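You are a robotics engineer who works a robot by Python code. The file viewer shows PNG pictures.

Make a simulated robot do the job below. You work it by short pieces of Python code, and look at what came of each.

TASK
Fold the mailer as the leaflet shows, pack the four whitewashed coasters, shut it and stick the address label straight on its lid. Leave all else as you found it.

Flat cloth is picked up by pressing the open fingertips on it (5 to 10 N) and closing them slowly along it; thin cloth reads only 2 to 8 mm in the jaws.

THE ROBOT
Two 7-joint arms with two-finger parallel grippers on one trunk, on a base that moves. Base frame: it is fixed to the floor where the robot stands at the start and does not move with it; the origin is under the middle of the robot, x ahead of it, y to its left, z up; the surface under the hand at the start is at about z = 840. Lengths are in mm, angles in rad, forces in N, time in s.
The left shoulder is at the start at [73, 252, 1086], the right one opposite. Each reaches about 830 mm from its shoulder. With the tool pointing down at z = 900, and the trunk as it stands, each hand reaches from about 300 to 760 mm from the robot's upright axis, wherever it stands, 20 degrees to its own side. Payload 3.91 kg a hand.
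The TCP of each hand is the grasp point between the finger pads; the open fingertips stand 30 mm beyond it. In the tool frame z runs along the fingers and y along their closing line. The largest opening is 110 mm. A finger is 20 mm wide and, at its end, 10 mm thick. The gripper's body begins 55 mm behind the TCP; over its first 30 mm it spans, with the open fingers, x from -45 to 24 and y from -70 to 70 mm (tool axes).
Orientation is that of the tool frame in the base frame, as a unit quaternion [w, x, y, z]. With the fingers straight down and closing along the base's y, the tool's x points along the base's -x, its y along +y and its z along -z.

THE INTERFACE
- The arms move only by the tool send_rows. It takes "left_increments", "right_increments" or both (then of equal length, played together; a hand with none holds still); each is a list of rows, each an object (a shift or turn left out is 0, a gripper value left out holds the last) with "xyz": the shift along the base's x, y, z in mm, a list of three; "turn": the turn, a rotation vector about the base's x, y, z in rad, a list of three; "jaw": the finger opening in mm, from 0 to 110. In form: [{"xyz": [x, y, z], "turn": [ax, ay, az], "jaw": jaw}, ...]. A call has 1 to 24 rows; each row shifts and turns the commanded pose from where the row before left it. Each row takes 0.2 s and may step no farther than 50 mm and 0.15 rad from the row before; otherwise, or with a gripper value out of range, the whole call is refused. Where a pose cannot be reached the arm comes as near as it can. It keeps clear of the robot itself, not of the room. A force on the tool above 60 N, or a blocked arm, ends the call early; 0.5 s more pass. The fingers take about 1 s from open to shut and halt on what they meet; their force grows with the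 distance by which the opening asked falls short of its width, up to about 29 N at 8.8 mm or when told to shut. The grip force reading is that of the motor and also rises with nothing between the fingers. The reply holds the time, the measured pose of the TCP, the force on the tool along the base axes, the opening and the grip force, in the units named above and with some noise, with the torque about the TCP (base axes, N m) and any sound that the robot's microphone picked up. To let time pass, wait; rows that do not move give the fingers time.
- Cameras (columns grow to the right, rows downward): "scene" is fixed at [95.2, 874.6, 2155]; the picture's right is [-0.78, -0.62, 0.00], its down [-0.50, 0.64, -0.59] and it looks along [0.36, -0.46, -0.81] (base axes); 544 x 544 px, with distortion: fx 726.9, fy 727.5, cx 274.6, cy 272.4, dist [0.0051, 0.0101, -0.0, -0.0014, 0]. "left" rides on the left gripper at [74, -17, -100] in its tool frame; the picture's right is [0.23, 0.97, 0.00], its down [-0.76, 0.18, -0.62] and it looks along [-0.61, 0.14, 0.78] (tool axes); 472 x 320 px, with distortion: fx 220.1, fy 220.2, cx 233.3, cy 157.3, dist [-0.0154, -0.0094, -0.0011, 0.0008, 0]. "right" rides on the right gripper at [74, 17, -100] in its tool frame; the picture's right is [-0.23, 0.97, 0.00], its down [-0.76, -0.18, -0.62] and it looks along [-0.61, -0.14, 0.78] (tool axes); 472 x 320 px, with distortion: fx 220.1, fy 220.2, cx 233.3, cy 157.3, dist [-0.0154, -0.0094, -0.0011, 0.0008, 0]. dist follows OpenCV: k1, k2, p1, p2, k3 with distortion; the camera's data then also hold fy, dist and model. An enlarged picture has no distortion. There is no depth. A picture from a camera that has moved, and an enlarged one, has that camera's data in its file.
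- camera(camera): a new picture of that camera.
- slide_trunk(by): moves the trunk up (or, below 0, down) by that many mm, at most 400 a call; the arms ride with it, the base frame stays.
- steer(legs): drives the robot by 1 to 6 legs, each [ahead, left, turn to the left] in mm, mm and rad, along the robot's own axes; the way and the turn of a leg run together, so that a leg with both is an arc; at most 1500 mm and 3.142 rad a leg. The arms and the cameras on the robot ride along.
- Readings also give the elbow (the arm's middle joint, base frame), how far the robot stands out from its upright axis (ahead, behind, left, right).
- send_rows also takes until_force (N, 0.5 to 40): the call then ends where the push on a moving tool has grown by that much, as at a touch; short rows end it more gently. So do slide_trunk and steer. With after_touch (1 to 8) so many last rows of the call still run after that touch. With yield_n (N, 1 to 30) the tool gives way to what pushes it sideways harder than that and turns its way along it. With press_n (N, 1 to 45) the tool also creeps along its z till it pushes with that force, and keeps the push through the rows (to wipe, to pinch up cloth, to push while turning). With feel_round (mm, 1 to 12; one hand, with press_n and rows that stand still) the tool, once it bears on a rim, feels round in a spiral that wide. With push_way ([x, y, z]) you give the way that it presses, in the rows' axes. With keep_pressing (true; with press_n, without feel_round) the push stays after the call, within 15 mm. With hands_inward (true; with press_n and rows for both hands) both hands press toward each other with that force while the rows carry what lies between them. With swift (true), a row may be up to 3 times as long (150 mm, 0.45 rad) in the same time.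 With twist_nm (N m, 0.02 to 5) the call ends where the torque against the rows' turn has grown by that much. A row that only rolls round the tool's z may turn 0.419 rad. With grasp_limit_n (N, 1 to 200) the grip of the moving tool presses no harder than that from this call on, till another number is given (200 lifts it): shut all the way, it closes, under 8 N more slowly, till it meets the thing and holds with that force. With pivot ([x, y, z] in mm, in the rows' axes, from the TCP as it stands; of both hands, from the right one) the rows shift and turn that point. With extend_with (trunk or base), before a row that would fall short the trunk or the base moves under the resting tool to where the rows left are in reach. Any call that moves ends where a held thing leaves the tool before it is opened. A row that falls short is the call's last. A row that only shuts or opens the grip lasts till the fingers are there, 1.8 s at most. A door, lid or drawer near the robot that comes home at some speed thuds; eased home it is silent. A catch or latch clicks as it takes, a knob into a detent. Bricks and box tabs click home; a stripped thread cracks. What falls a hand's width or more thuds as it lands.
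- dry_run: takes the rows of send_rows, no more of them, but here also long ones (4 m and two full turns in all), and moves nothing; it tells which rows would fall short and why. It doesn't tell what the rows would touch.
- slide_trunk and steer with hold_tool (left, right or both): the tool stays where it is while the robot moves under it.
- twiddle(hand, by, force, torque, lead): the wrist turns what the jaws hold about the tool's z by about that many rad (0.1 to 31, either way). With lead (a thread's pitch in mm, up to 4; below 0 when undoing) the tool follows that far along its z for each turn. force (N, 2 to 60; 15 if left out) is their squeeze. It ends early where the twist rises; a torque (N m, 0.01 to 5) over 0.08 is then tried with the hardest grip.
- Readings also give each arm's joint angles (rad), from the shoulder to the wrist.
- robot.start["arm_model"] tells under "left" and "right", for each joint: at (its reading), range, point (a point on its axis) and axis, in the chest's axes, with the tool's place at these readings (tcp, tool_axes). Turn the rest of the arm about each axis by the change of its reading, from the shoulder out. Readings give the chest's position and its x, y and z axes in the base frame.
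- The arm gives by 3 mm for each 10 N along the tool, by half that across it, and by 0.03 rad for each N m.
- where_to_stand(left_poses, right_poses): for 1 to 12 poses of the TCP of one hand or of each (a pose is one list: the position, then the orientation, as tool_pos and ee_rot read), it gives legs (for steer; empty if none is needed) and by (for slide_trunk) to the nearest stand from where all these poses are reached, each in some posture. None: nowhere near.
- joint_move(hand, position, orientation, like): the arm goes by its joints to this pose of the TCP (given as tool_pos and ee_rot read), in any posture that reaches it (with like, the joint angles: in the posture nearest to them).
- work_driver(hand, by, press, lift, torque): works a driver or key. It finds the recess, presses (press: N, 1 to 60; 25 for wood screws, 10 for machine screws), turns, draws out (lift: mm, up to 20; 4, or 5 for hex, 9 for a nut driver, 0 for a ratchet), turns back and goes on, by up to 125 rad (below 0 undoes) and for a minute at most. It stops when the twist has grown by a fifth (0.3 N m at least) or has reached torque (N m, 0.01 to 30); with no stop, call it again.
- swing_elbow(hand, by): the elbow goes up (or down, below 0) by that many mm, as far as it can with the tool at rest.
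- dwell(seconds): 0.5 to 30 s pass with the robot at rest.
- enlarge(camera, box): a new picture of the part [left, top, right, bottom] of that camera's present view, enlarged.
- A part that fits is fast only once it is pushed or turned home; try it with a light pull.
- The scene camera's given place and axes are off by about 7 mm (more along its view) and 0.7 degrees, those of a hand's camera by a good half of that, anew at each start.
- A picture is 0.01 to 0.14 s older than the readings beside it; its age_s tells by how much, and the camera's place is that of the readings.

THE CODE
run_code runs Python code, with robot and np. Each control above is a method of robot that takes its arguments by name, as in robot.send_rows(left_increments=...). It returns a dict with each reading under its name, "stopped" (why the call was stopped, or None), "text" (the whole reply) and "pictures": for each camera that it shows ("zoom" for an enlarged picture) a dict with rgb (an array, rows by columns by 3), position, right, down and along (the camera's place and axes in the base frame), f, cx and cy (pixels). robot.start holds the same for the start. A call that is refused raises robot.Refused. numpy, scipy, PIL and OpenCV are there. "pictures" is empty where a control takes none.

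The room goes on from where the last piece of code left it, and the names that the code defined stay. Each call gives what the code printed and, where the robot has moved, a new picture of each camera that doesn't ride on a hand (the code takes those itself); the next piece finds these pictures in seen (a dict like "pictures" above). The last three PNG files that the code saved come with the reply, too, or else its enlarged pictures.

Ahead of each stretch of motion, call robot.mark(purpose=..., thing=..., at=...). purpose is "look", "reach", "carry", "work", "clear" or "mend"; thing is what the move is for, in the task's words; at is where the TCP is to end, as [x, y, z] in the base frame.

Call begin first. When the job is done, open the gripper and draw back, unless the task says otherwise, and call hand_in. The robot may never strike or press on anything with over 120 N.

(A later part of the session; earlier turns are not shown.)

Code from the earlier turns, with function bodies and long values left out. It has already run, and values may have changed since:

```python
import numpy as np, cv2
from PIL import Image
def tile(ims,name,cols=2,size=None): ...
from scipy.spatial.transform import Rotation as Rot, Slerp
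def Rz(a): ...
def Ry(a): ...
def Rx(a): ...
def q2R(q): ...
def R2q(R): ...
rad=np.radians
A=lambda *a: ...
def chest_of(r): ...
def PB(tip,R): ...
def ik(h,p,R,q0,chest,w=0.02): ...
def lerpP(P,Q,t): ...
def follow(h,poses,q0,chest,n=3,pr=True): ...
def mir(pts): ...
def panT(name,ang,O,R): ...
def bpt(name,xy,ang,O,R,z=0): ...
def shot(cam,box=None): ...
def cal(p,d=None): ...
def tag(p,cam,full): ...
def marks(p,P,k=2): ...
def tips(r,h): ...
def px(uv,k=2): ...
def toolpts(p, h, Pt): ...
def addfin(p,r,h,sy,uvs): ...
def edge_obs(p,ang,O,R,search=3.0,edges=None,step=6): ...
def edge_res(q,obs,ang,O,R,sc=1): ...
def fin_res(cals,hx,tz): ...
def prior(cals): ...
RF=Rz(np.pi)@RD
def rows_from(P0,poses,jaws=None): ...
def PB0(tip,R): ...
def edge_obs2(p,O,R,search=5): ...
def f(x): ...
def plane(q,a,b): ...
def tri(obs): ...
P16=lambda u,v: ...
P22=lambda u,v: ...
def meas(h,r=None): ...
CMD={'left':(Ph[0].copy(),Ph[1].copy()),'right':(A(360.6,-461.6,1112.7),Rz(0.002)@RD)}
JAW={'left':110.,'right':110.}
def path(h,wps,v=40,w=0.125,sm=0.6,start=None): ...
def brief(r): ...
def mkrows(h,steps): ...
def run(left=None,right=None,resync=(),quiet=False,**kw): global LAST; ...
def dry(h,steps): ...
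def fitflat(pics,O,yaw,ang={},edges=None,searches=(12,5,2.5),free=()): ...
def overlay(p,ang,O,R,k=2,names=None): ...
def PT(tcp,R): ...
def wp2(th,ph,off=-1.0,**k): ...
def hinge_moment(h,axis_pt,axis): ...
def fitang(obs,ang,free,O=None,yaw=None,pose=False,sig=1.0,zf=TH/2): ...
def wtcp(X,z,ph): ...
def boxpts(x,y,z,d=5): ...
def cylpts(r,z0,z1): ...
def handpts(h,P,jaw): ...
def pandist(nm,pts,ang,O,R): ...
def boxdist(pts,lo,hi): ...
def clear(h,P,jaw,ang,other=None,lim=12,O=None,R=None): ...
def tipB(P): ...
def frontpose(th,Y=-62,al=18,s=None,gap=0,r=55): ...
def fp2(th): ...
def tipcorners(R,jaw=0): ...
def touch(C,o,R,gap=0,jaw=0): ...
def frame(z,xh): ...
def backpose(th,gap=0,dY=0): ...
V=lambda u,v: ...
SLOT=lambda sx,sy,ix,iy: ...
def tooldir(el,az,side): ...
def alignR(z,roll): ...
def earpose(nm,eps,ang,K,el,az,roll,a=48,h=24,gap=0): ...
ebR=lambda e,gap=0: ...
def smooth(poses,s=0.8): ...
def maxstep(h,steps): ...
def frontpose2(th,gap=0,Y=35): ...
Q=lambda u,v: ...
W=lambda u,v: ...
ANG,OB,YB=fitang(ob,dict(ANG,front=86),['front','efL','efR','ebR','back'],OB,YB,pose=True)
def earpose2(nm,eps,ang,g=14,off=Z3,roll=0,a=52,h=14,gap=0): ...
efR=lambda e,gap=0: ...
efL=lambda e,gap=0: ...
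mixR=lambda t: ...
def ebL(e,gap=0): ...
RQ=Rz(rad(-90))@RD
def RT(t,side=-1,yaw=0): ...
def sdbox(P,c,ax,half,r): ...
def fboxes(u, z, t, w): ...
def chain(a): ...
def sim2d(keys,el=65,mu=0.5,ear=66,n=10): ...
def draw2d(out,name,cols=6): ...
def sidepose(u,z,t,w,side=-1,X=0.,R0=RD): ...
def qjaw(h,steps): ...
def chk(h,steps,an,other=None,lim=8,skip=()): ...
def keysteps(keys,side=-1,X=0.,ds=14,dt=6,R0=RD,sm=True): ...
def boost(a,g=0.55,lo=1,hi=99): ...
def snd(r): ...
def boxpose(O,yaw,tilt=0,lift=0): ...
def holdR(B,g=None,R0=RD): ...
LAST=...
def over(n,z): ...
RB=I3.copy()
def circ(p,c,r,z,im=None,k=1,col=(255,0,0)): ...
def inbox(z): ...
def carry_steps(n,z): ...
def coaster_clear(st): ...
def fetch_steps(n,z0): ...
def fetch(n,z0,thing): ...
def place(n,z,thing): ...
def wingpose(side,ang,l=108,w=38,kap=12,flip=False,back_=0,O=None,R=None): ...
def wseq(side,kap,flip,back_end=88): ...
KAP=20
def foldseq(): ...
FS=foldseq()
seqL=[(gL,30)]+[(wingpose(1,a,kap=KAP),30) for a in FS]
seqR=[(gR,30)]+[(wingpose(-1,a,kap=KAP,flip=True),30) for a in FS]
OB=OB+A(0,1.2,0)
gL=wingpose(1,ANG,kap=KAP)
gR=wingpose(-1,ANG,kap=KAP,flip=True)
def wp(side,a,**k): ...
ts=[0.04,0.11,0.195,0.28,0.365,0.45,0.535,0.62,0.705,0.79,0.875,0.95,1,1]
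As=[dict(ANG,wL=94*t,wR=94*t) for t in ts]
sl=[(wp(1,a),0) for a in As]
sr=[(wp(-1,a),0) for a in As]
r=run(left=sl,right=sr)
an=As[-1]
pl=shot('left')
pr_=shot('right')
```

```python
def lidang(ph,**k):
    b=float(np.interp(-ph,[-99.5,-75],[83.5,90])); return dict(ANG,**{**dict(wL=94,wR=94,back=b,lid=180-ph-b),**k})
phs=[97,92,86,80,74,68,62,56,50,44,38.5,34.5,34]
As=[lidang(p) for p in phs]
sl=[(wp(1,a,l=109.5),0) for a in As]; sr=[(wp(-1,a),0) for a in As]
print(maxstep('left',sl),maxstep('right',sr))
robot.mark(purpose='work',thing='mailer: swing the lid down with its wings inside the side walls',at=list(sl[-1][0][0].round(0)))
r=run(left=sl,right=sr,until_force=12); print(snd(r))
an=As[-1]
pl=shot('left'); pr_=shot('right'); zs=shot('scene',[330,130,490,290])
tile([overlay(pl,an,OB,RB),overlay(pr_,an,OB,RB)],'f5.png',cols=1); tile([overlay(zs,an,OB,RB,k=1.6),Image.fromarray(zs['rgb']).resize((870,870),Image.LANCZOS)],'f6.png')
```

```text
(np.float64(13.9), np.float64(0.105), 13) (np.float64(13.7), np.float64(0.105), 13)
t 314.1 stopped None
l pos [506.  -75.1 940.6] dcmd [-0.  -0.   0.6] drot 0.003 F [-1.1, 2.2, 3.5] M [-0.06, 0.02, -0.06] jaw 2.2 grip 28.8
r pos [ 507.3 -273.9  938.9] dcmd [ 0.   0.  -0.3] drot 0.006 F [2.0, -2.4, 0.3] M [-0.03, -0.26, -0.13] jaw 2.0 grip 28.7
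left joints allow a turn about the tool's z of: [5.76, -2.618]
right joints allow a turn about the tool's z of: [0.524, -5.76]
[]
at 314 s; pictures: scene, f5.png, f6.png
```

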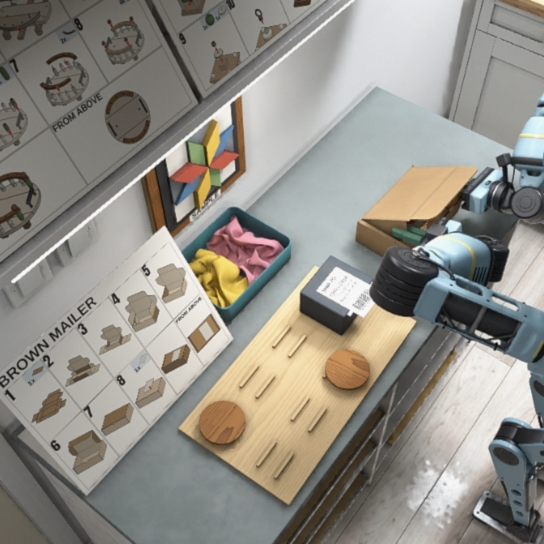

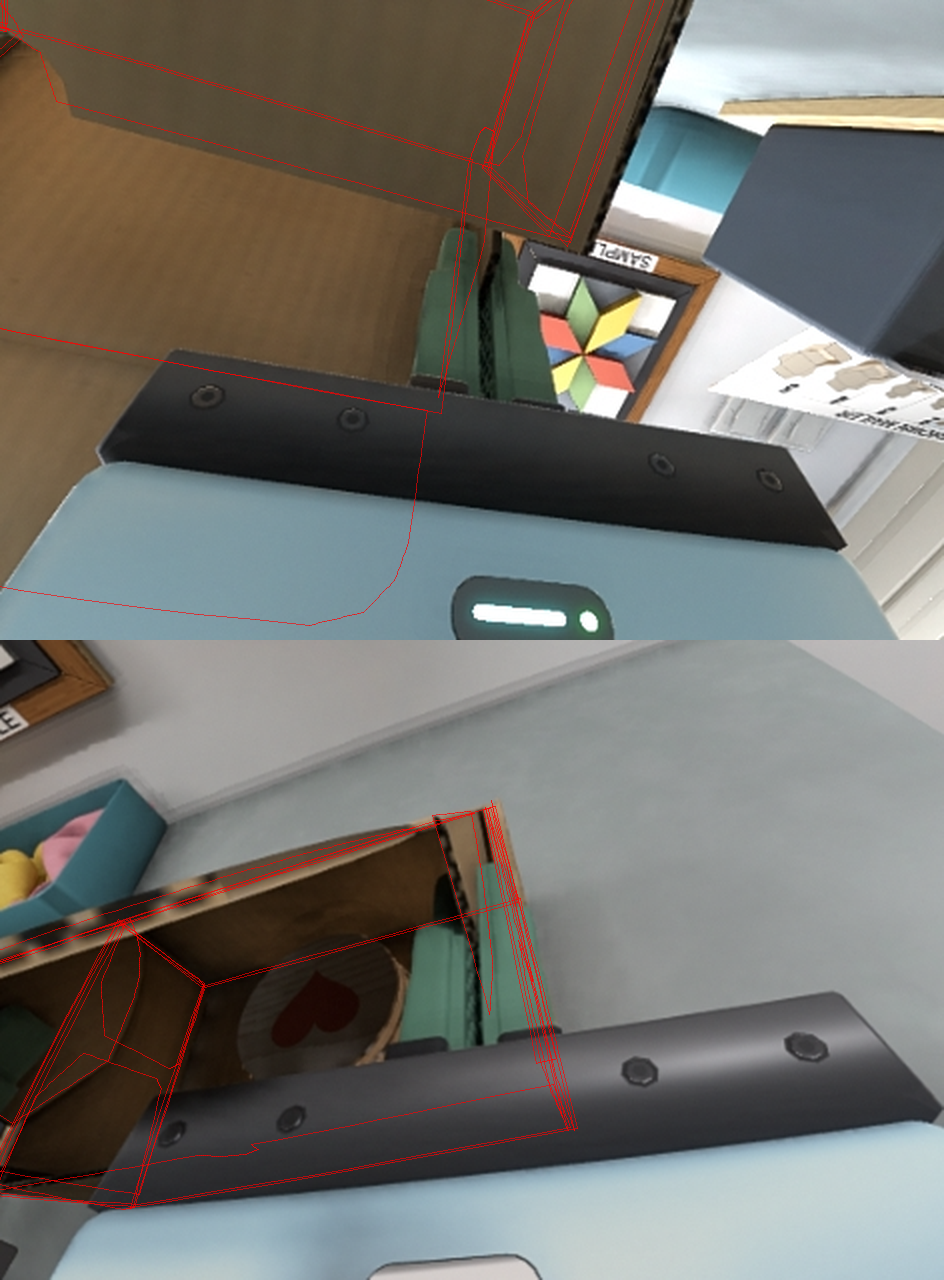

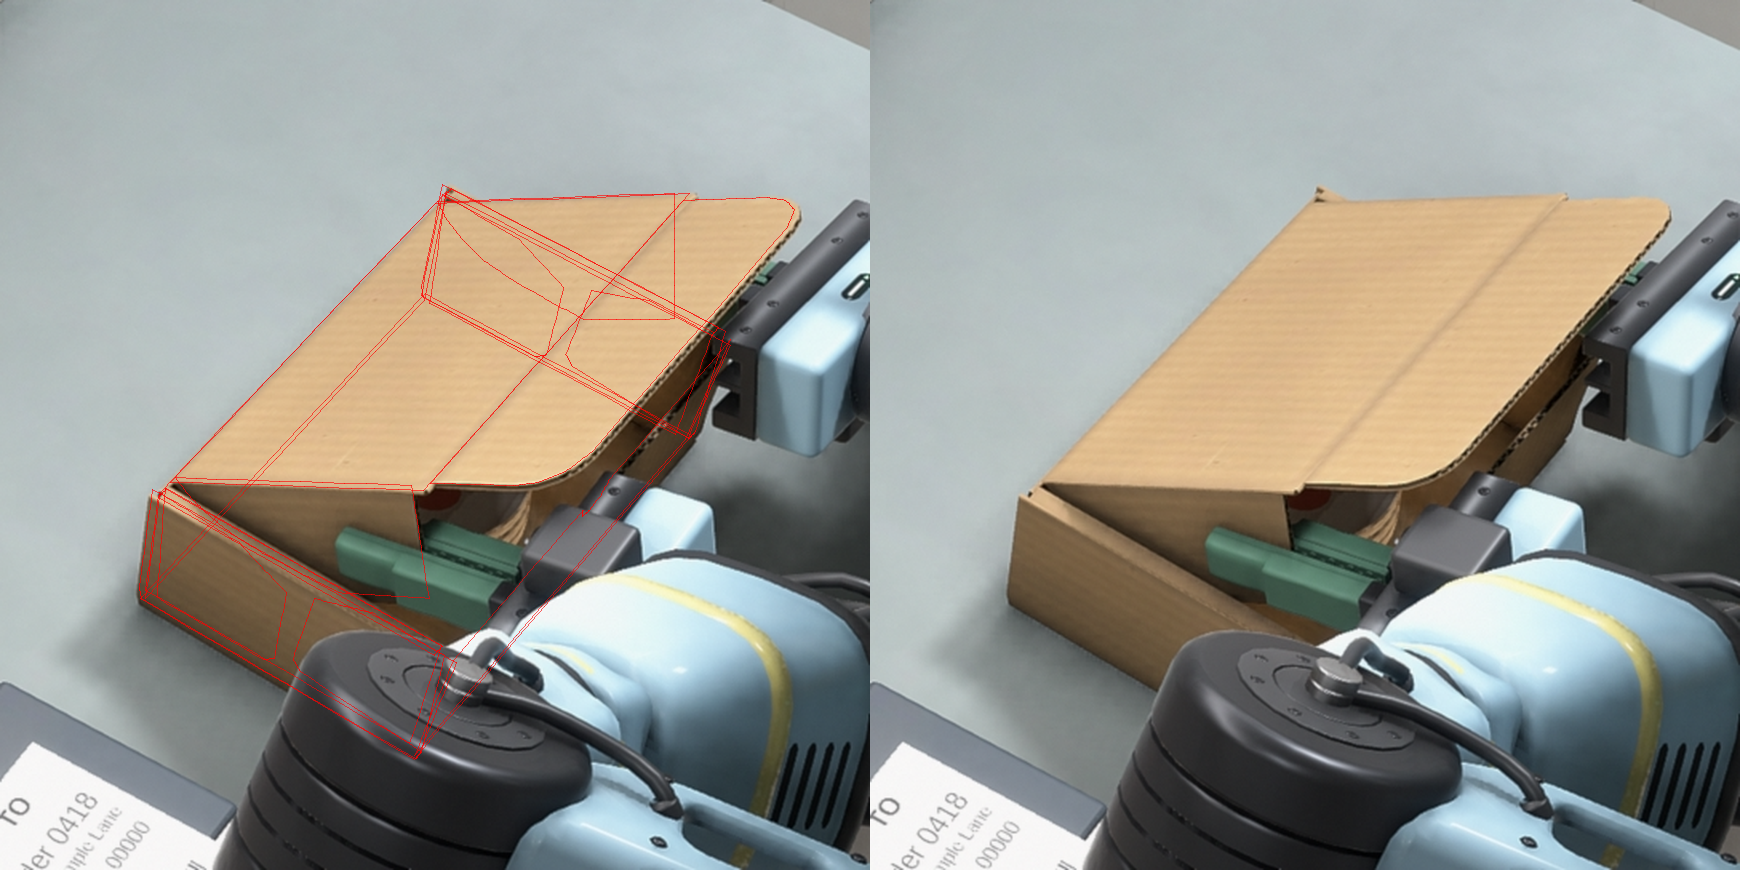

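```python
ANG.update(lidang(34)); ANG.update(back=90.5,lid=55.5)
def flappose(ang,r=38,ytip=-79,shift=0):
    Rp,tp=panT('flap',ang,OB,RB); z=A(0,1,0); x=A(-1,0,0)
    return Rp@A(268+r,ytip-30,-shift)+tp,Rp@np.c_[x,np.cross(z,x),z]
c=CMD['right']; zr=c[1][:,2]
preS=flappose(ANG,ytip=-122); gS=flappose(ANG)
s=[(c,20),((c[0]-zr*3,c[1]),20)]; JAW['right']=20
w=[((c[0]-zr*52,c[1]),20,20),((c[0]-zr*62+A(0,-45,22),lerpP(c,preS,.22)[1]),30,26),((preS[0]+A(-12,-30,-4),lerpP(c,preS,.8)[1]),30),(preS,30,20)]
sr=s+qjaw('right',path('right',w,start=s[-1][0],sm=0.5,w=0.14)); JAW['right']=0
print(maxstep('right',sr)); chk('right',sr,ANG,[(CMD['left'],2)],lim=14,skip=('f:wR',)); dry('right',sr)
ch=chest_of(LAST); print(LAST['right_joint angles'])
seq=[flappose(dict(ANG,flap=a)) for a in (0,30,60,90)]
RS=Rx(rad(20))@RF; stop=PB((81,-22,32),RS)
follow('right',[s_[0] for s_ in sr[::4]]+[preS]+seq+[PB((-40,-150,120),seq[-1][1]),PB((95,-90,110),RS),stop],LAST['right_joint angles'],ch)
for a in (0,45,90): print(a,clear('right',flappose(dict(ANG,flap=a)),2.2,dict(ANG,flap=a,wL=88,wR=88),lim=14))
```

```text
(np.float64(17.4), np.float64(0.133), 23)
r 0 [ -14. -100.   90.] 20 {'f:sR': 8.6, 'f:tR': 8.6, 'f:iR': 9.6}
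r 1 [ -17. -100.   91.] 20 {'f:sR': 9.3, 'f:tR': 9.3, 'f:iR': 10.2}
r 2 [ -25. -100.   93.] 20 {'f:sR': 11.4, 'f:tR': 11.4, 'f:iR': 12.1}
right 23 rows: right hand would fall short: row 7, 8, 9, 10, 11, 12, 13, 14, 15 (row 7: joint 4 at its end (1 is at the shoulder); short by 15.0 mm and 0.14 rad; another posture of the arm reaches the last pose; with extend_with the robot looks for a place from which the rows are in reach)
[2.438, 0.311, -2.264, 2.32, -2.859, 1.744, 2.361]
r [ 507. -274.  939.] err 0.0 0.00 [ 2.49  0.27 -2.32  2.32 -2.83  1.72  2.43] elbow [ 386. -492. 1190.] wrist [ 323. -269.  985.]
r [ 463. -274.  951.] err 0.0 0.00 [ 2.54  0.22 -2.31  2.46 -2.74  1.83  2.53] elbow [ 383. -474. 1207.] wrist [ 279. -271.  999.]
r [ 448. -316.  975.] err 33.2 0.08 [ 2.56  0.79 -2.07  2.48 -2.57  1.17  2.23] elbow [ 310. -643. 1184.] wrist [ 329. -352. 1081.]
r [ 454. -333.  986.] err 0.0 0.00 [ 1.92  1.21 -1.34  2.47 -2.13  0.82  1.78] elbow [ 221. -726. 1066.] wrist [ 342. -443. 1093.]
r [ 461. -349.  996.] err 0.0 0.00 [ 1.73  1.28 -1.17  2.22 -1.15  0.61  1.1 ] elbow [ 195. -737. 1052.] wrist [ 403. -510. 1078.]
r [ 472. -338. 1003.] err 0.0 0.00 [ 1.47  1.13 -0.97  1.98 -0.52  0.78  0.76] elbow [ 218. -717. 1003.] wrist [ 460. -526. 1028.]
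r [ 477. -326. 1005.] err 0.0 0.00 [ 1.42  1.05 -0.95  1.91 -0.4   0.83  0.74] elbow [ 232. -702.  981.] wrist [ 477. -516. 1005.]
r [ 477. -284. 1005.] err 0.0 0.00 [ 1.46  0.97 -1.    1.94 -0.47  0.73  0.79] elbow [ 254. -685.  973.] wrist [ 477. -473. 1005.]
r [ 470. -284.  986.] err 0.0 0.00 [ 1.32  0.93 -0.88  1.95 -0.58  0.76  0.32] elbow [ 243. -679.  947.] wrist [ 470. -473.  986.]
r [ 474. -284.  967.] err 0.0 0.00 [ 1.21  0.87 -0.76  1.91 -0.69  0.82 -0.17] elbow [ 237. -665.  918.] wrist [ 474. -473.  967.]
r [ 487. -284.  952.] err 0.0 0.00 [ 1.14  0.78 -0.66  1.84 -0.79  0.91 -0.66] elbow [ 238. -646.  894.] wrist [ 487. -473.  952.]
r [ 510. -354.  962.] err 0.0 0.00 [ 1.15  0.86 -0.59  1.7  -0.66  1.09 -0.74] elbow [ 231. -666.  913.] wrist [ 510. -544.  962.]
r [ 645. -275.  980.] err 0.0 0.00 [ 2.18  0.37 -1.46  1.07 -1.32  1.49  0.72] elbow [ 396. -516. 1112.] wrist [ 645. -340. 1159.]
r [ 631. -207.  902.] err 0.0 0.00 [ 2.1   0.26 -1.57  1.1  -1.34  1.31  0.81] elbow [ 404. -481. 1083.] wrist [ 631. -272. 1081.]
0 {'f:flap': -0.2}
45 {'f:flap': -0.2}
90 {'f:flap': -0.2, 'f:wR': 2.5}
at 314 s; pictures: scene
```

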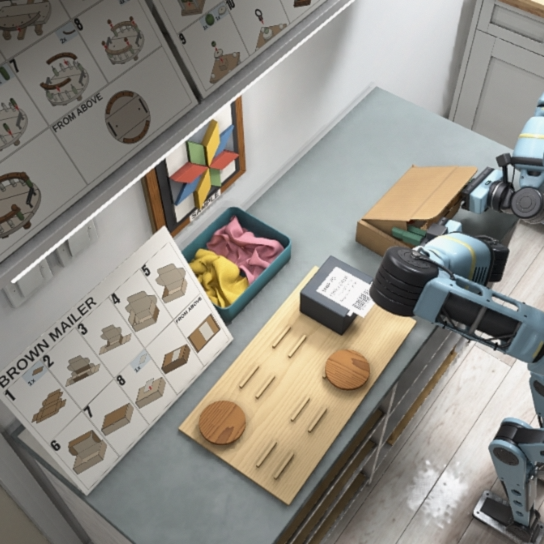

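```python
def tipP(tip,R): return (np.array(tip,float)-30*R[:,2],R)
def yel(psi,e,roll=0):
    "pointing +X turned by psi toward +Y, e below level, camera up, then rolled about its z"
    z=A(np.cos(rad(e))*np.cos(rad(psi)),np.cos(rad(e))*np.sin(rad(psi)),-np.sin(rad(e))); return frame(z,A(0,0,1))@Rz(rad(roll))
t0=c[0]+30*zr; print(t0.round(0), Rot.from_matrix(yel(0,14).T@c[1]).as_rotvec().round(2), Rot.from_matrix(yel(90,0).T@preS[1]).as_rotvec().round(2),(preS[0]+30*preS[1][:,2]).round(0))
rl=np.degrees(Rot.from_matrix(yel(90,0).T@preS[1]).as_rotvec()[2])
JAW['right']=20
w=[((c[0]-zr*41,c[1]),20,18),(tipP(t0-zr*42+A(0,-36,-2),yel(3,8)),20,18),(tipP((520,-330,945),yel(30,4,rl*.15)),30,20),(tipP((505,-325,975),yel(65,2,rl*.6)),30),(preS,30,20)]
sr=s+qjaw('right',path('right',w,start=s[-1][0],sm=0.45,w=0.145)); JAW['right']=0
print(maxstep('right',sr)); chk('right',sr,ANG,[(CMD['left'],2)],lim=10); dry('right',sr)
sh=A(73,-428,1095); print([int(np.linalg.norm(P[0]-190*P[1][:,2]-sh)) for P,j in sr])
```

```text
[ 536. -275.  932.] [-0.02 -0.    0.07] [ 0.   -0.    2.16] [ 477. -296. 1005.]
(np.float64(16.2), np.float64(0.142), 26)
r 0 [ -14. -100.   90.] 20 {'f:wR': 8.0, 'f:sR': 8.6, 'f:tR': 8.6, 'f:iR': 9.6}
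r 1 [ -17. -100.   91.] 20 {'f:wR': 8.0, 'f:sR': 9.3, 'f:tR': 9.3}
r 2 [ -25. -100.   93.] 20 {'f:wR': 8.0}
r 3 [ -41. -100.   97.] 20 {'f:wR': 7.8}
r 4 [ -52. -105.   99.] 20 {'f:wR': 4.8}
r 5 [ -54. -119.   99.] 20 {'f:wR': 5.1}
right 26 rows: right hand would fall short: row 4, 5, 6, 7, 8, 9, 10, 11, 12, 13 (row 4: joint 3, 4, 5 at its end (1 is at the shoulder); short by 23.0 mm and 0.14 rad; another posture of the arm reaches the last pose; with extend_with the robot looks for a place from which the rows are in reach)
[315, 313, 305, 292, 279, 269, 262, 259, 263, 274, 288, 294, 301, 310, 320, 333, 346, 359, 370, 377, 385, 393, 401, 410, 418, 422]
at 314 s; pictures: scene
```

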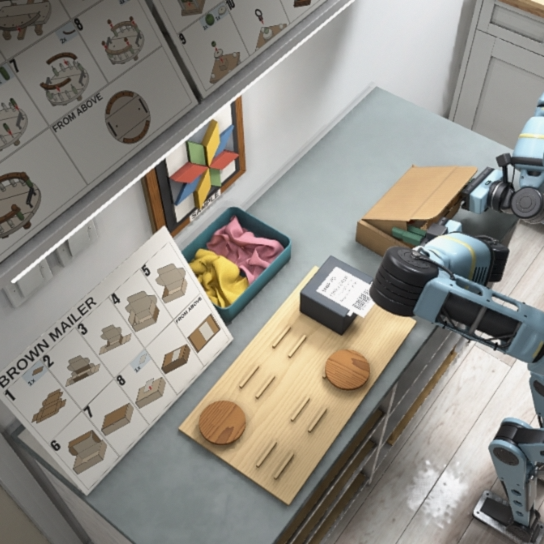

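```python
def pl_(P): return list(map(float,P[0]))+list(map(float,R2q(P[1])))
cl=CMD['left']
RS=Rx(rad(30))@RF; stop=PB((81,-25,36),RS)
rp=[c,sr[4][0],sr[6][0],sr[7][0],sr[9][0],preS,seq[0],seq[-1],stop]
lab=(A(445,114,926),frame(A(1,0.06,-0.1),A(0,1,0)))
lp=[cl,(cl[0]-cl[1][:,2]*45,cl[1]),PB((-36,0,115),Ry(rad(-12))@RQ),lab,(lab[0]-A(45,0,0),lab[1]),(A(470,-175,925),lab[1])]
print(robot.where_to_stand(left_poses=[pl_(P) for P in lp[:3]],right_poses=[pl_(P) for P in rp])['text'])
print(robot.where_to_stand(left_poses=[pl_(P) for P in lp],right_poses=[pl_(P) for P in rp])['text'])
print(robot.where_to_stand(left_poses=[pl_(P) for P in lp[3:]])['text'])
print(LAST['text'][-600:]); print(robot.start['text'][-900:])
```

```text
legs: [[75.0, -75.0, 0.0]]
by: 100.0
legs: [[75.0, -75.0, 0.0]]
by: 100.0
legs: []
by: 100.0
t_force: [2.0, -2.4, 0.3]
right_moment: [-0.03, -0.26, -0.13]
right_gripper_width: 2.0
right_finger_force: 28.7
right_joint angles: [2.438, 0.311, -2.264, 2.32, -2.859, 1.744, 2.361]
right_elbow: [387.7, -506.7, 1170.7]
left joints allow a turn about the tool's z of: [5.76, -2.618]
right joints allow a turn about the tool's z of: [0.524, -5.76]
trunk travel left (down, up): [-350.0, 164.0]
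robot x, y, heading: [-0.7, -177.7, 0.01]
stands out: [539.0, 306.0, 426.0, 408.0]
chest position: [55.7, -174.8, 1096.7]
chest axes: [[0.8594, 0.0068, -0.5112], [-0.008, 1.0, 0.0], [0.5112, 0.0041, 0.8595]]
t: 0.0
left_tool_pos: [446.1, 355.0, 1140.0]
left_ee_rot: [0.0, 0.0, 1.0, 0.0]
left_contact_force: [0.1, 0.2, -0.5]
left_moment: [0.01, 0.01, 0.03]
left_gripper_width: 110.2
left_finger_force: 0.0
left_joint angles: [0.157, 2.246, 0.707, 1.747, 2.224, -1.656, 0.569]
left_elbow: [174.5, 497.6, 1283.8]
right_tool_pos: [359.7, -65.0, 1112.9]
right_ee_rot: [0.0, 0.0, 1.0, 0.0]
right_contact_force: [0.6, -0.7, -0.4]
right_moment: [0.0, -0.03, 0.02]
right_gripper_width: 110.2
right_finger_force: 0.0
right_joint angles: [2.297, 0.337, -1.059, 1.967, -1.15, 2.011, -1.368]
right_elbow: [387.1, -338.9, 1162.1]
trunk travel left (down, up): [-350.0, 164.0]
robot x, y, heading: [1.7, 2.2, 0.001]
stands out: [497.0, 306.0, 580.0, 407.0]
chest position: [55.6, 0.1, 1096.8]
chest axes: [[0.8595, 0.0, -0.5112], [0.0, 1.0, 0.0], [0.5112, 0.0, 0.8595]]
at 314 s; pictures: scene
```

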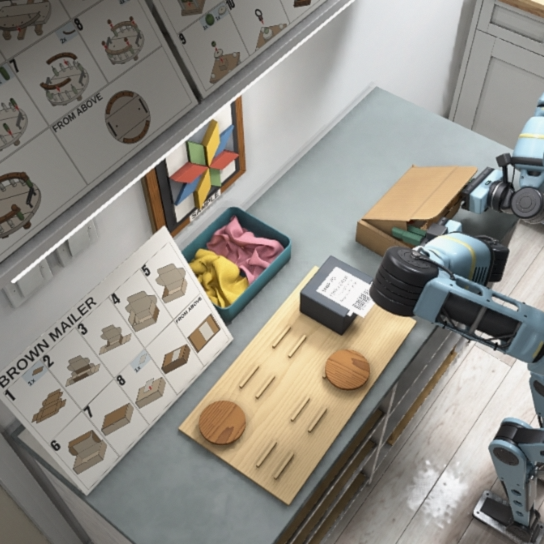

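```python
def wts(l=None,r_=None):
    k={}
    if l: k['left_poses']=[pl_(P) for P in l]
    if r_: k['right_poses']=[pl_(P) for P in r_]
    return robot.where_to_stand(**k)['text'].replace('\n','; ')
print('no stop',wts(lp,rp[:-1])); print('no stop, no label',wts(lp[:3],rp[:-1]))
for nm,P in (('stop',stop),('stop45',PB((81,-35,40),Rx(rad(45))@RF)),('stop45yaw',PB((81,-35,40),Rx(rad(45))@Ry(rad(-25))@RF)),('stop60',PB((81,-50,40),Rx(rad(60))@RF)),('stop front-tilt',PB((84,-60,45),Rx(rad(50))@Ry(rad(-30))@RF))):
    print(nm,(P[0]-190*P[1][:,2]).round(0),wts(lp,rp[:-1]+[P]))
for i,P in enumerate(rp): print(i,wts(None,[P]))
for i,P in enumerate(lp): print('L',i,wts([P]))
```

```text
no stop legs: []; by: 100.0
no stop, no label legs: []; by: 100.0
stop [ 631. -310. 1068.] legs: [[75.0, -75.0, 0.0]]; by: 100.0
stop45 [ 631. -365. 1037.] legs: [[75.0, -75.0, 0.0]]; by: 100.0
stop45yaw [ 538. -350. 1023.] legs: []; by: 100.0
stop60 [ 631. -415.  992.] legs: [[75.0, -75.0, 0.0]]; by: 100.0
stop front-tilt [ 524. -380. 1009.] legs: []; by: 100.0
0 legs: []; by: 0.0
1 legs: []; by: 0.0
2 legs: []; by: 0.0
3 legs: []; by: 100.0
4 legs: []; by: 0.0
5 legs: []; by: 0.0
6 legs: []; by: 0.0
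7 legs: []; by: 0.0
8 legs: [[75.0, 0.0, 0.0]]; by: 0.0
L 0 legs: []; by: 0.0
L 1 legs: []; by: 0.0
L 2 legs: []; by: 0.0
L 3 legs: []; by: 100.0
L 4 legs: []; by: 100.0
L 5 legs: []; by: 0.0
at 314 s; pictures: scene
```

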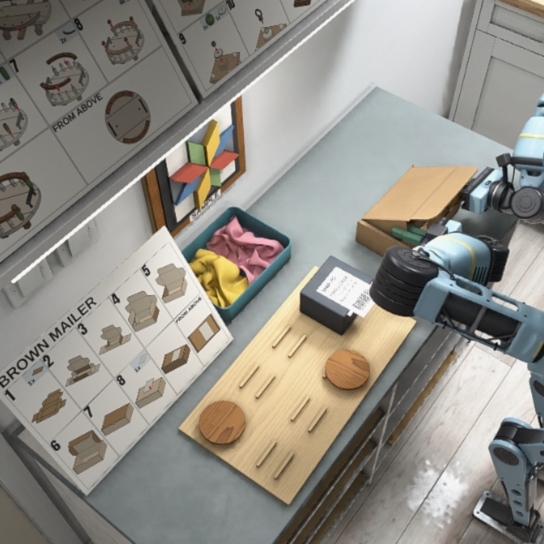

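```python
robot.mark(purpose='clear',thing='mailer: right wing (trunk up to give the arm room)',at=list((c[0]-zr*41).round(0)))
r=run(right=[(c,20)],quiet=True)
b={h:meas(h) for h in ('left','right')}
r=robot.slide_trunk(by=85,hold_tool='both'); LAST=r; print(r['text'])
for h in ('left','right'): print(h,(meas(h)[0]-b[h][0]).round(1),Rot.from_matrix(meas(h)[1]@b[h][1].T).as_rotvec().round(3))
```

```text
t: 316.5
left_tool_pos: [505.4, -74.9, 940.0]
left_ee_rot: [0.619, -0.033, 0.785, -0.01]
left_contact_force: [1.1, -0.4, 5.6]
left_moment: [0.13, -0.47, -0.03]
left_gripper_width: 2.2
left_finger_force: 29.1
left_joint angles: [2.101, 0.286, -2.328, 2.152, 0.073, -1.719, 2.363]
left_elbow: [379.5, 151.3, 1180.5]
right_tool_pos: [507.4, -272.8, 940.3]
right_ee_rot: [-0.011, 0.786, -0.033, 0.617]
right_contact_force: [0.1, 0.1, 0.6]
right_moment: [0.0, -0.03, 0.0]
right_gripper_width: 20.5
right_finger_force: 0.1
right_joint angles: [2.302, 0.059, -2.557, 2.154, -2.864, 1.663, 2.695]
right_elbow: [382.8, -427.4, 1243.9]
right hand out of reach, approached as far as the arm can: row 1
trunk travel left (down, up): [-426.0, 89.0]
robot x, y, heading: [-0.7, -177.7, 0.01]
stands out: [539.0, 280.0, 397.0, 328.0]
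chest position: [37.8, -176.0, 1171.9]
chest axes: [[0.9134, 0.0073, -0.407], [-0.0079, 1.0, 0.0001], [0.4069, 0.0031, 0.9134]]
left [-0.5  0.2 -0.5] [ 0.001 -0.004 -0.001]
right [0.6 0.6 1.1] [0.    0.003 0.   ]
at 317 s; pictures: scene
```

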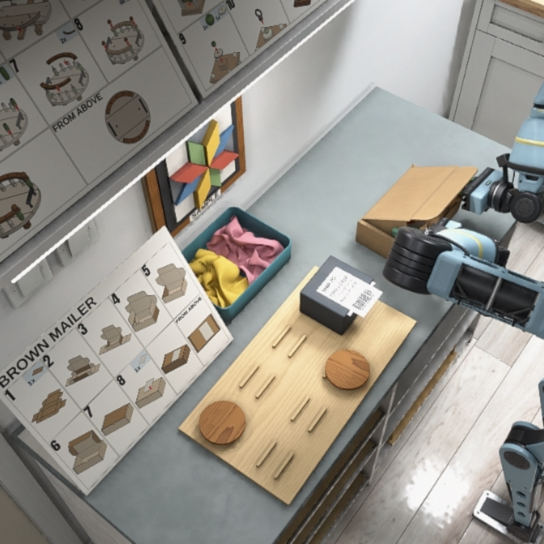

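```python
CMD['right']=(meas('right')[0],c[1]); CMD['left']=(meas('left')[0]+A(0,0,-1),CMD['left'][1]); c=CMD['right']; t0=c[0]+30*zr
def mk(e1,e2,e3):
    R1=Ry(rad(e1-14))@c[1]
    w=[(tipP(t0-zr*41,R1),20,16),(tipP(t0-zr*42+A(0,-38,2),yel(10,e2)),20,18),(tipP((495,-330,965),yel(45,e3,rl*.3)),30,20),(preS,30,20)]
    return qjaw('right',path('right',w,sm=0.45,w=0.145))
for es in ((14,14,10),(22,28,22),(30,36,28)):
    sr=mk(*es); print(es,maxstep('right',sr)); dry('right',sr)
chk('right',sr,ANG,[(CMD['left'],2)],lim=10)
```

```text
(14, 14, 10) (np.float64(17.1), np.float64(0.143), 23)
right 23 rows: right hand would fall short: row 4, 5, 6, 7, 8, 9, 10, 11, 12 (row 4: joint 3, 5 at its end (1 is at the shoulder); short by 10.0 mm and 0.052 rad; another posture of the arm reaches the last pose; with extend_with the robot looks for a place from which the rows are in reach)
(22, 28, 22) (np.float64(16.9), np.float64(0.142), 22)
right 22 rows: right hand would fall short: row 5, 6, 7, 8, 9, 10, 11 (row 5: joint 3, 5 at its end (1 is at the shoulder); short by 9.0 mm and 0.052 rad; another posture of the arm reaches the last pose; with extend_with the robot looks for a place from which the rows are in reach)
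(30, 36, 28) (np.float64(17.6), np.float64(0.145), 21)
right 21 rows: every row is in reach
r 0 [-21. -99.  93.] 20 {'f:wR': 8.2}
r 1 [-36. -98.  97.] 20 {'f:wR': 8.2}
r 2 [ -50. -100.  100.] 20 {'f:wR': 7.2}
r 3 [ -53. -112.  102.] 20 {'f:wR': 3.1}
r 4 [ -54. -128.  103.] 20 {'f:wR': 9.1}
at 317 s; pictures: scene
```

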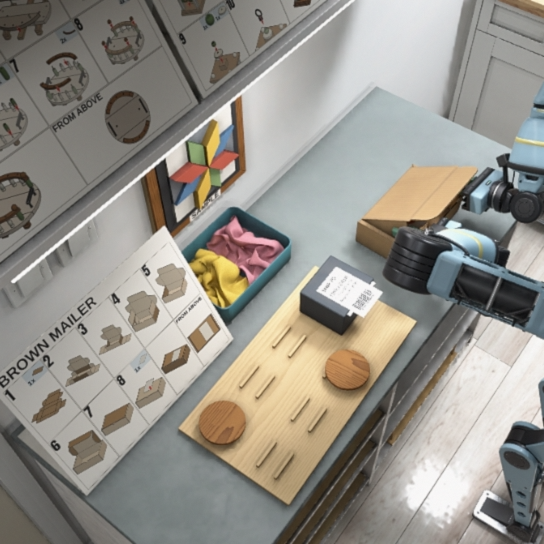

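```python
R1=Ry(rad(32-14))@c[1]
w=[(tipP(t0-zr*47,R1),20,16),(tipP(t0-zr*48+A(0,-38,2),yel(10,38)),20,18),(tipP((492,-330,967),yel(45,30,rl*.3)),30,20),(preS,30,20)]
sr=qjaw('right',path('right',w,sm=0.45,w=0.145))
chk('right',sr,ANG,[(CMD['left'],2)],lim=10)
t=robot.dry_run(right_increments=mkrows('right',sr))['text']; print(t)
if 'every row' in t:
    robot.mark(purpose='reach',thing='mailer: tuck flap',at=list(gS[0].round(0)))
    r=run(right=sr+[sr[-1]]); print(snd(r))
    pr_=shot('right'); zs=shot('scene',[340,120,500,280]); an=dict(ANG,wR=88)
    tile([overlay(pr_,an,OB,RB),overlay(zs,an,OB,RB,k=1.5)],'f7.png',cols=2)
```

```text
r 0 [-21. -99.  93.] 20 {'f:wR': 8.2}
r 1 [-35. -98.  96.] 20 {'f:wR': 8.1}
r 2 [-50. -98. 100.] 20 {'f:wR': 8.6}
r 3 [ -58. -105.  103.] 20 {'f:wR': 8.5}
r 4 [ -59. -119.  104.] 20 {'f:wR': 9.9}
every row is in reach
t 321.4 stopped None
l pos [505.3 -74.9 940.2] dcmd [-0.1  0.   1.2] drot 0.007 F [0.2, -0.1, -0.2] M [0.09, 0.03, 0.02] jaw 2.2 grip 28.1
r pos [ 477.2 -326.  1003.8] dcmd [ 0.5  0.5 -1.3] drot 0.006 F [0.9, -1.2, -0.2] M [-0.02, 0.03, -0.01] jaw 30.2 grip 0.0
right joints allow a turn about the tool's z of: [0.175, -6.109]
[]
at 321 s; pictures: scene, f7.png
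```

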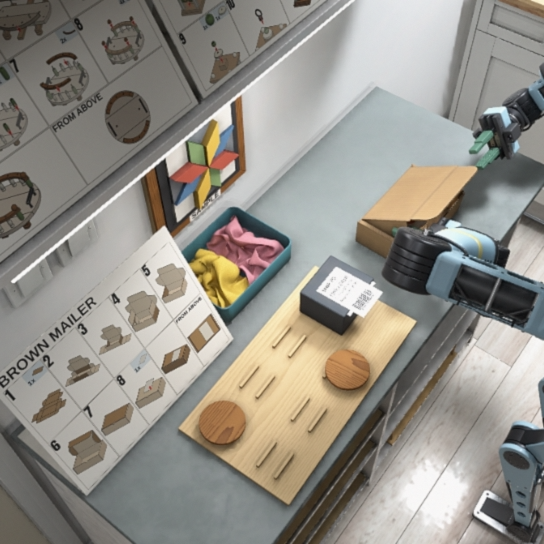

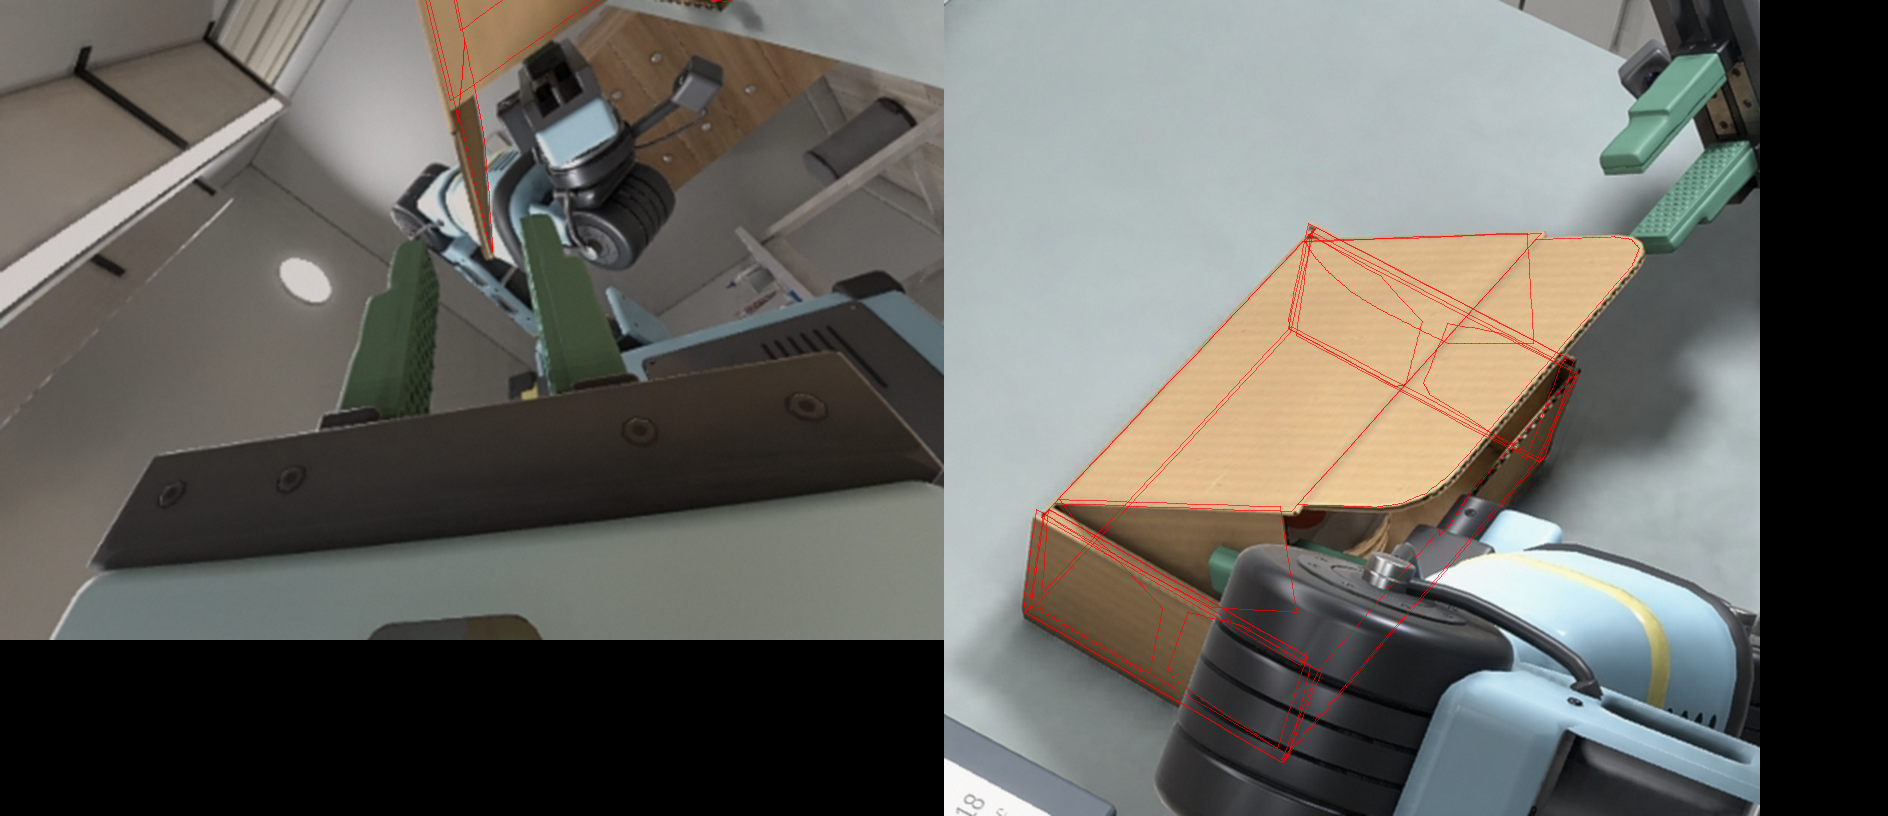

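```python
print(LAST['right_joint angles'],LAST['left_joint angles'])
CMD['right']=(meas('right')[0],CMD['right'][1])
gS=flappose(ANG,ytip=-78)
sr1=[(lerpP(CMD['right'],gS,t),j) for t,j in ((.25,30),(.65,26),(.92,18),(1,12),(1,0),(1,0))]
roll=[(flappose(dict(ANG,flap=a),ytip=-78),0) for a in (3,9,16.5,24,31.5,39,46.5,54,61.5,69,76.5,83,88,90)]
dry('right',sr1+roll)
def straddle(ph,sg,r=40,d=40,gap=0,Y=-5,back=None,el=None):
    "pose and opening whose pad tips touch the flap (r from its crease) and the lid (d from it)"
    a=dict(ANG,flap=sg); a['back']=ANG['back'] if back is None else back; a['lid']=180-ph-a['back']
    F=(bpt('flap',[(268+r,Y)],a,OB,RB,-1.25-gap)[0]-OB)@RB; Bk=(bpt('lid',[(268-d,Y)],a,OB,RB,-1.25-gap)[0]-OB)@RB
    v=Bk-F; wd=np.linalg.norm(v); t=np.degrees(np.arctan2(v[2],v[0]))
    return PB((F+Bk)/2,Ry(rad(-t))@RQ),wd,t,a
for ph,sg in ((36,55),(34,80),(30,100),(24,106),(16,103)):
    P,wd,t,a=straddle(ph,sg); print(ph,sg,tipB(P),round(wd,1),round(t,1),P[1][:,2].round(2),clear('left',P,wd,a,lim=15),((bpt('flap',[(330,0)],a,OB,RB,-1.25)[0]-OB)@RB).round(1))
cl=CMD['left']; zl_=cl[1][:,2]; tl=cl[0]+30*zl_
hov=PB((-45,15,205),Ry(rad(-5))@RQ)
s=[(cl,20)]; JAW['left']=20
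w=[(tipP(tl-zl_*47,cl[1]),20,16),(tipP(tl-zl_*48+A(0,45,6),Rz(rad(-12))@Ry(rad(10))@cl[1]),20,18),(tipP((500,-25,1030),lerpP(cl,hov,.6)[1]),50,24),(hov,85,24)]
sl=s+qjaw('left',path('left',w,start=cl,sm=0.45,w=0.145)); JAW['left']=0
print(maxstep('left',sl)); chk('left',sl,ANG,[(gS,2)],lim=10); dry('left',sl)
```

```text
[2.276, 0.845, -2.489, 1.756, -2.457, -1.007, 2.838] [2.112, 0.291, -2.32, 2.161, 0.089, -1.716, 2.354]
right 20 rows: every row is in reach
36 55 [-42.  -5. 129.] 72.1 -8.5 [-0.15  0.   -0.99] {'f:lid': 0.0, 'f:flap': 0.0} [-98.2   0.  126.7]
34 80 [-39.  -5. 117.] 62.9 6.0 [ 0.1   0.   -0.99] {'f:lid': 0.0, 'f:flap': -0.0} [-85.7   0.   98.2]
30 100 [-36.  -5. 106.] 53.3 20.0 [ 0.34  0.   -0.94] {'f:lid': 0.0, 'f:flap': -0.0} [-69.    0.   76.3]
24 106 [-38.  -5.  95.] 50.1 29.0 [ 0.48  0.   -0.87] {'f:front': 10.1, 'f:lid': -0.0, 'f:flap': -0.0} [-62.8   0.   60.6]
16 103 [-41.  -5.  80.] 51.8 35.5 [ 0.58  0.   -0.81] {'f:front': -0.9, 'f:lid': -0.0, 'f:flap': 0.0} [-63.7   0.   42.7]
(np.float64(23.4), np.float64(0.141), 21)
l 0 [-16. 100.  90.] 20 {'f:wL': 7.7, 'f:sL': 8.5, 'f:tL': 8.5, 'f:iL': 9.5}
l 1 [-23. 100.  92.] 20 {'f:wL': 7.7}
l 2 [-38. 100.  95.] 20 {'f:wL': 7.7}
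l 3 [-52. 100.  99.] 20 {'f:wL': 8.8}
l 15 [-49. 112. 192.] 60 {'f:flap': 8.8}
l 16 [-48.  90. 194.] 65 {'f:flap': 4.9}
l 17 [-47.  68. 197.] 71 {'f:flap': 7.6}
left 21 rows: every row is in reach
at 321 s; pictures: scene
```

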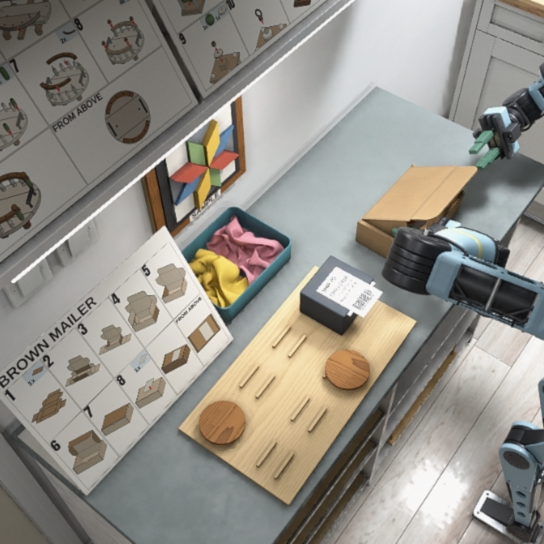

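```python
r=run(right=sr1); print(snd(r))
if 1<r['right_gripper_width']<4:
    hov=PB((-45,15,210),Ry(rad(-5))@RQ); w[-1]=(hov,85,24); JAW['left']=20
    sl=s+qjaw('left',path('left',w,start=cl,sm=0.45,w=0.145)); JAW['left']=0
    sg=[0]*7+[3,9,16.5,24,31.5,39,46.5,54,61.5,69,76.5,83,88,90,90]
    sr=[(flappose(dict(ANG,flap=a),ytip=-78),0) for a in sg]
    for i,(P,j) in enumerate(sl):
        cc=clear('left',P,j,dict(ANG,flap=sg[min(i,len(sg)-1)]),other=(sr[min(i,len(sg)-1)][0],2),lim=12)
        if any('flap' in k or 'HAND' in k for k in cc): print(i,cc)
    robot.mark(purpose='work',thing='mailer: fold the tuck flap',at=list(sr[-1][0][0].round(0)))
    r=run(left=sl,right=sr); print(snd(r))
an=dict(ANG,wR=88,wL=88,flap=90)
pl=shot('left'); pr_=shot('right'); zs=shot('scene',[340,120,500,280])
tile([overlay(pl,an,OB,RB),overlay(pr_,an,OB,RB)],'f8.png',cols=1); tile([overlay(zs,an,OB,RB,k=1.6)],'f9.png',cols=1)
```

```text
t 323.2 stopped None
l pos [505.4 -75.  940.3] dcmd [ 0.  -0.1  1.3] drot 0.006 F [0.2, -0.9, 1.6] M [0.03, 0.1, 0.01] jaw 2.2 grip 28.7
r pos [ 476.6 -283.4 1004.6] dcmd [-0.1 -0.9 -0.5] drot 0.005 F [0.6, -0.6, 0.3] M [-0.07, 0.03, 0.04] jaw 1.7 grip 29.6
right joints allow a turn about the tool's z of: [0.175, -6.109]
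[]
t 328.2 stopped None
l pos [ 502.6 -158.2 1083.3] dcmd [0.2 1.3 1.5] drot 0.004 F [0.1, 0.0, -0.1] M [0.02, -0.02, 0.04] jaw 85.2 grip 0.0
r pos [ 486.9 -282.5  953.4] dcmd [-0.1  0.   1.1] drot 0.004 F [-0.3, 0.3, -0.1] M [-0.11, 0.09, -0.04] jaw 1.7 grip 28.9
left joints allow a turn about the tool's z of: [2.618, -3.491]
right joints allow a turn about the tool's z of: [1.92, -4.363]
heard: thud
['heard: thud']
at 328 s; pictures: scene, f8.png, f9.png
```

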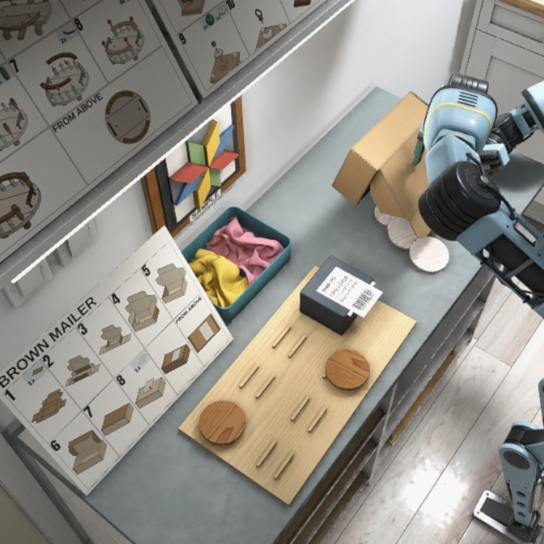

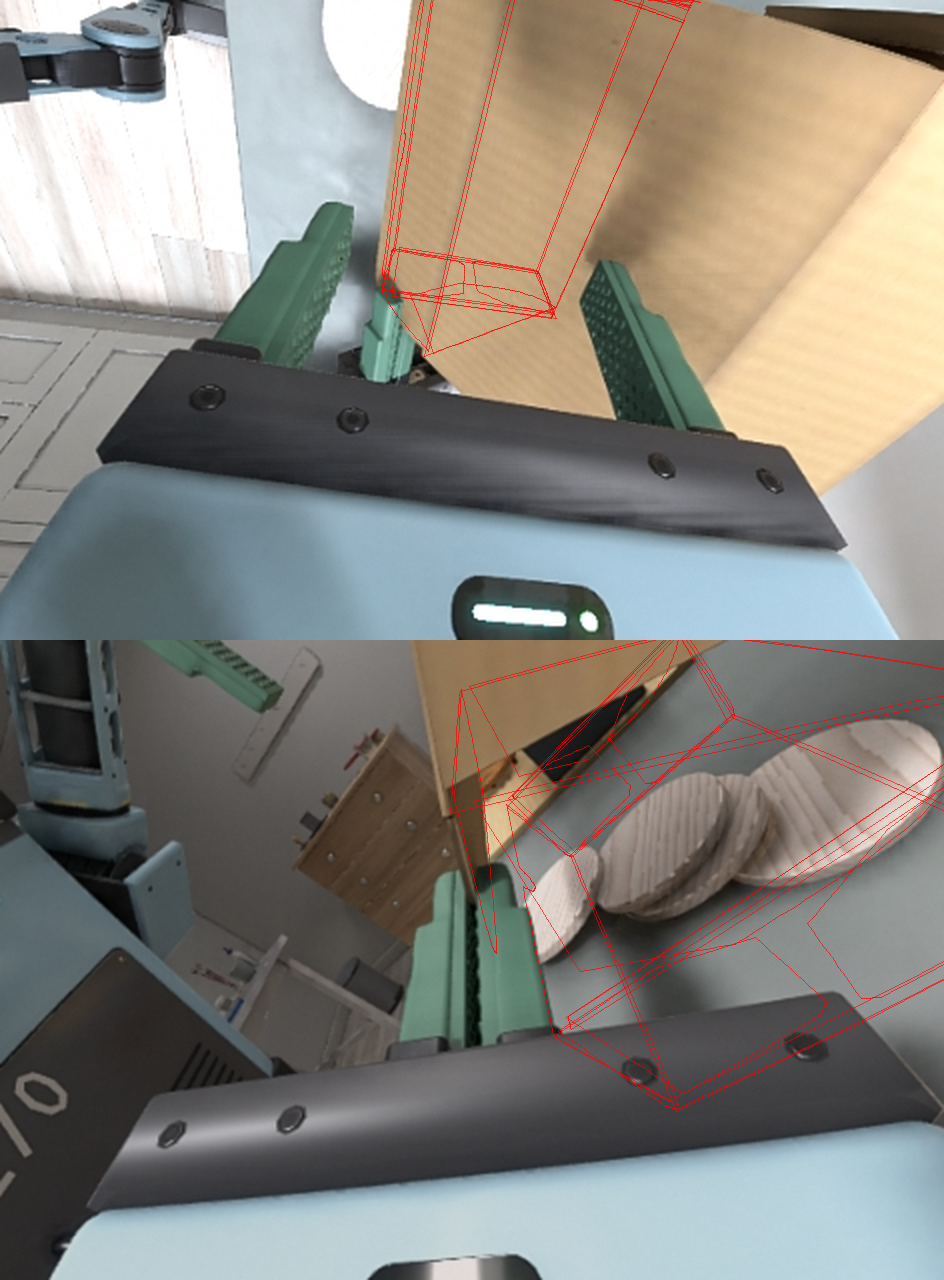

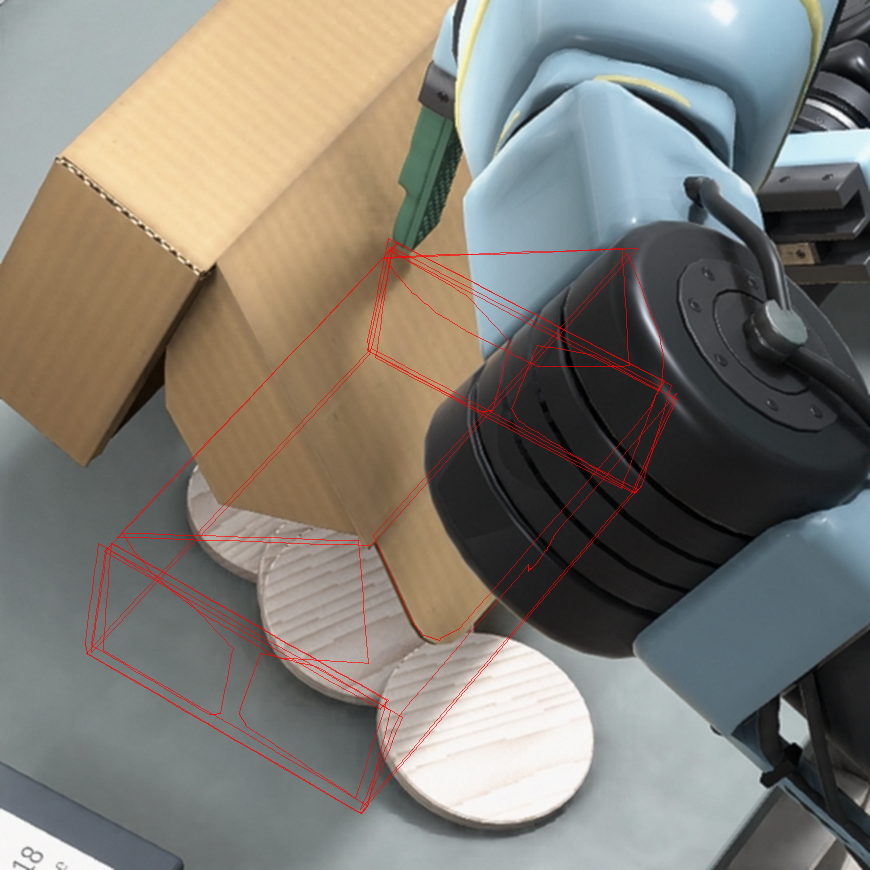

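```python
ps=shot('scene'); zs=shot('scene',[315,80,495,290]); zr=shot('right',[240,10,472,180]); pr_=shot('right'); pl=shot('left')
Image.fromarray(zs['rgb']).resize((int(zs['rgb'].shape[1]*2),int(zs['rgb'].shape[0]*2)),Image.LANCZOS).save('g1.png')
Image.fromarray(zr['rgb']).resize((int(zr['rgb'].shape[1]*2.5),int(zr['rgb'].shape[0]*2.5)),Image.LANCZOS).save('g2.png')
print(zs['rgb'].shape,zr['rgb'].shape); print(LAST['text'])
```

```text
(544, 544, 3) (319, 472, 3)
t: 328.2
left_tool_pos: [502.6, -158.2, 1083.3]
left_ee_rot: [0.032, 0.707, 0.706, 0.032]
left_contact_force: [0.1, 0.0, -0.1]
left_moment: [0.02, -0.02, 0.04]
left_gripper_width: 85.2
left_finger_force: 0.0
left_joint angles: [2.498, 0.192, -1.911, 1.529, 2.0, -1.353, -0.361]
left_elbow: [347.6, 114.3, 1315.4]
right_tool_pos: [486.9, -282.5, 953.4]
right_ee_rot: [-0.624, 0.626, 0.331, 0.331]
right_contact_force: [-0.3, 0.3, -0.1]
right_moment: [-0.11, 0.09, -0.04]
right_gripper_width: 1.7
right_finger_force: 28.9
right_joint angles: [1.915, 0.819, -2.115, 1.653, -2.655, -0.866, 1.346]
right_elbow: [303.6, -652.8, 1128.9]
left joints allow a turn about the tool's z of: [2.618, -3.491]
right joints allow a turn about the tool's z of: [1.92, -4.363]
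trunk travel left (down, up): [-426.0, 89.0]
robot x, y, heading: [-0.7, -177.7, 0.01]
stands out: [566.0, 280.0, 358.0, 557.0]
chest position: [37.7, -175.7, 1171.3]
chest axes: [[0.9125, 0.0073, -0.4089], [-0.008, 1.0, -0.0001], [0.4089, 0.0034, 0.9126]]
heard: thud
at 328 s; pictures: g1.png, g2.png
```

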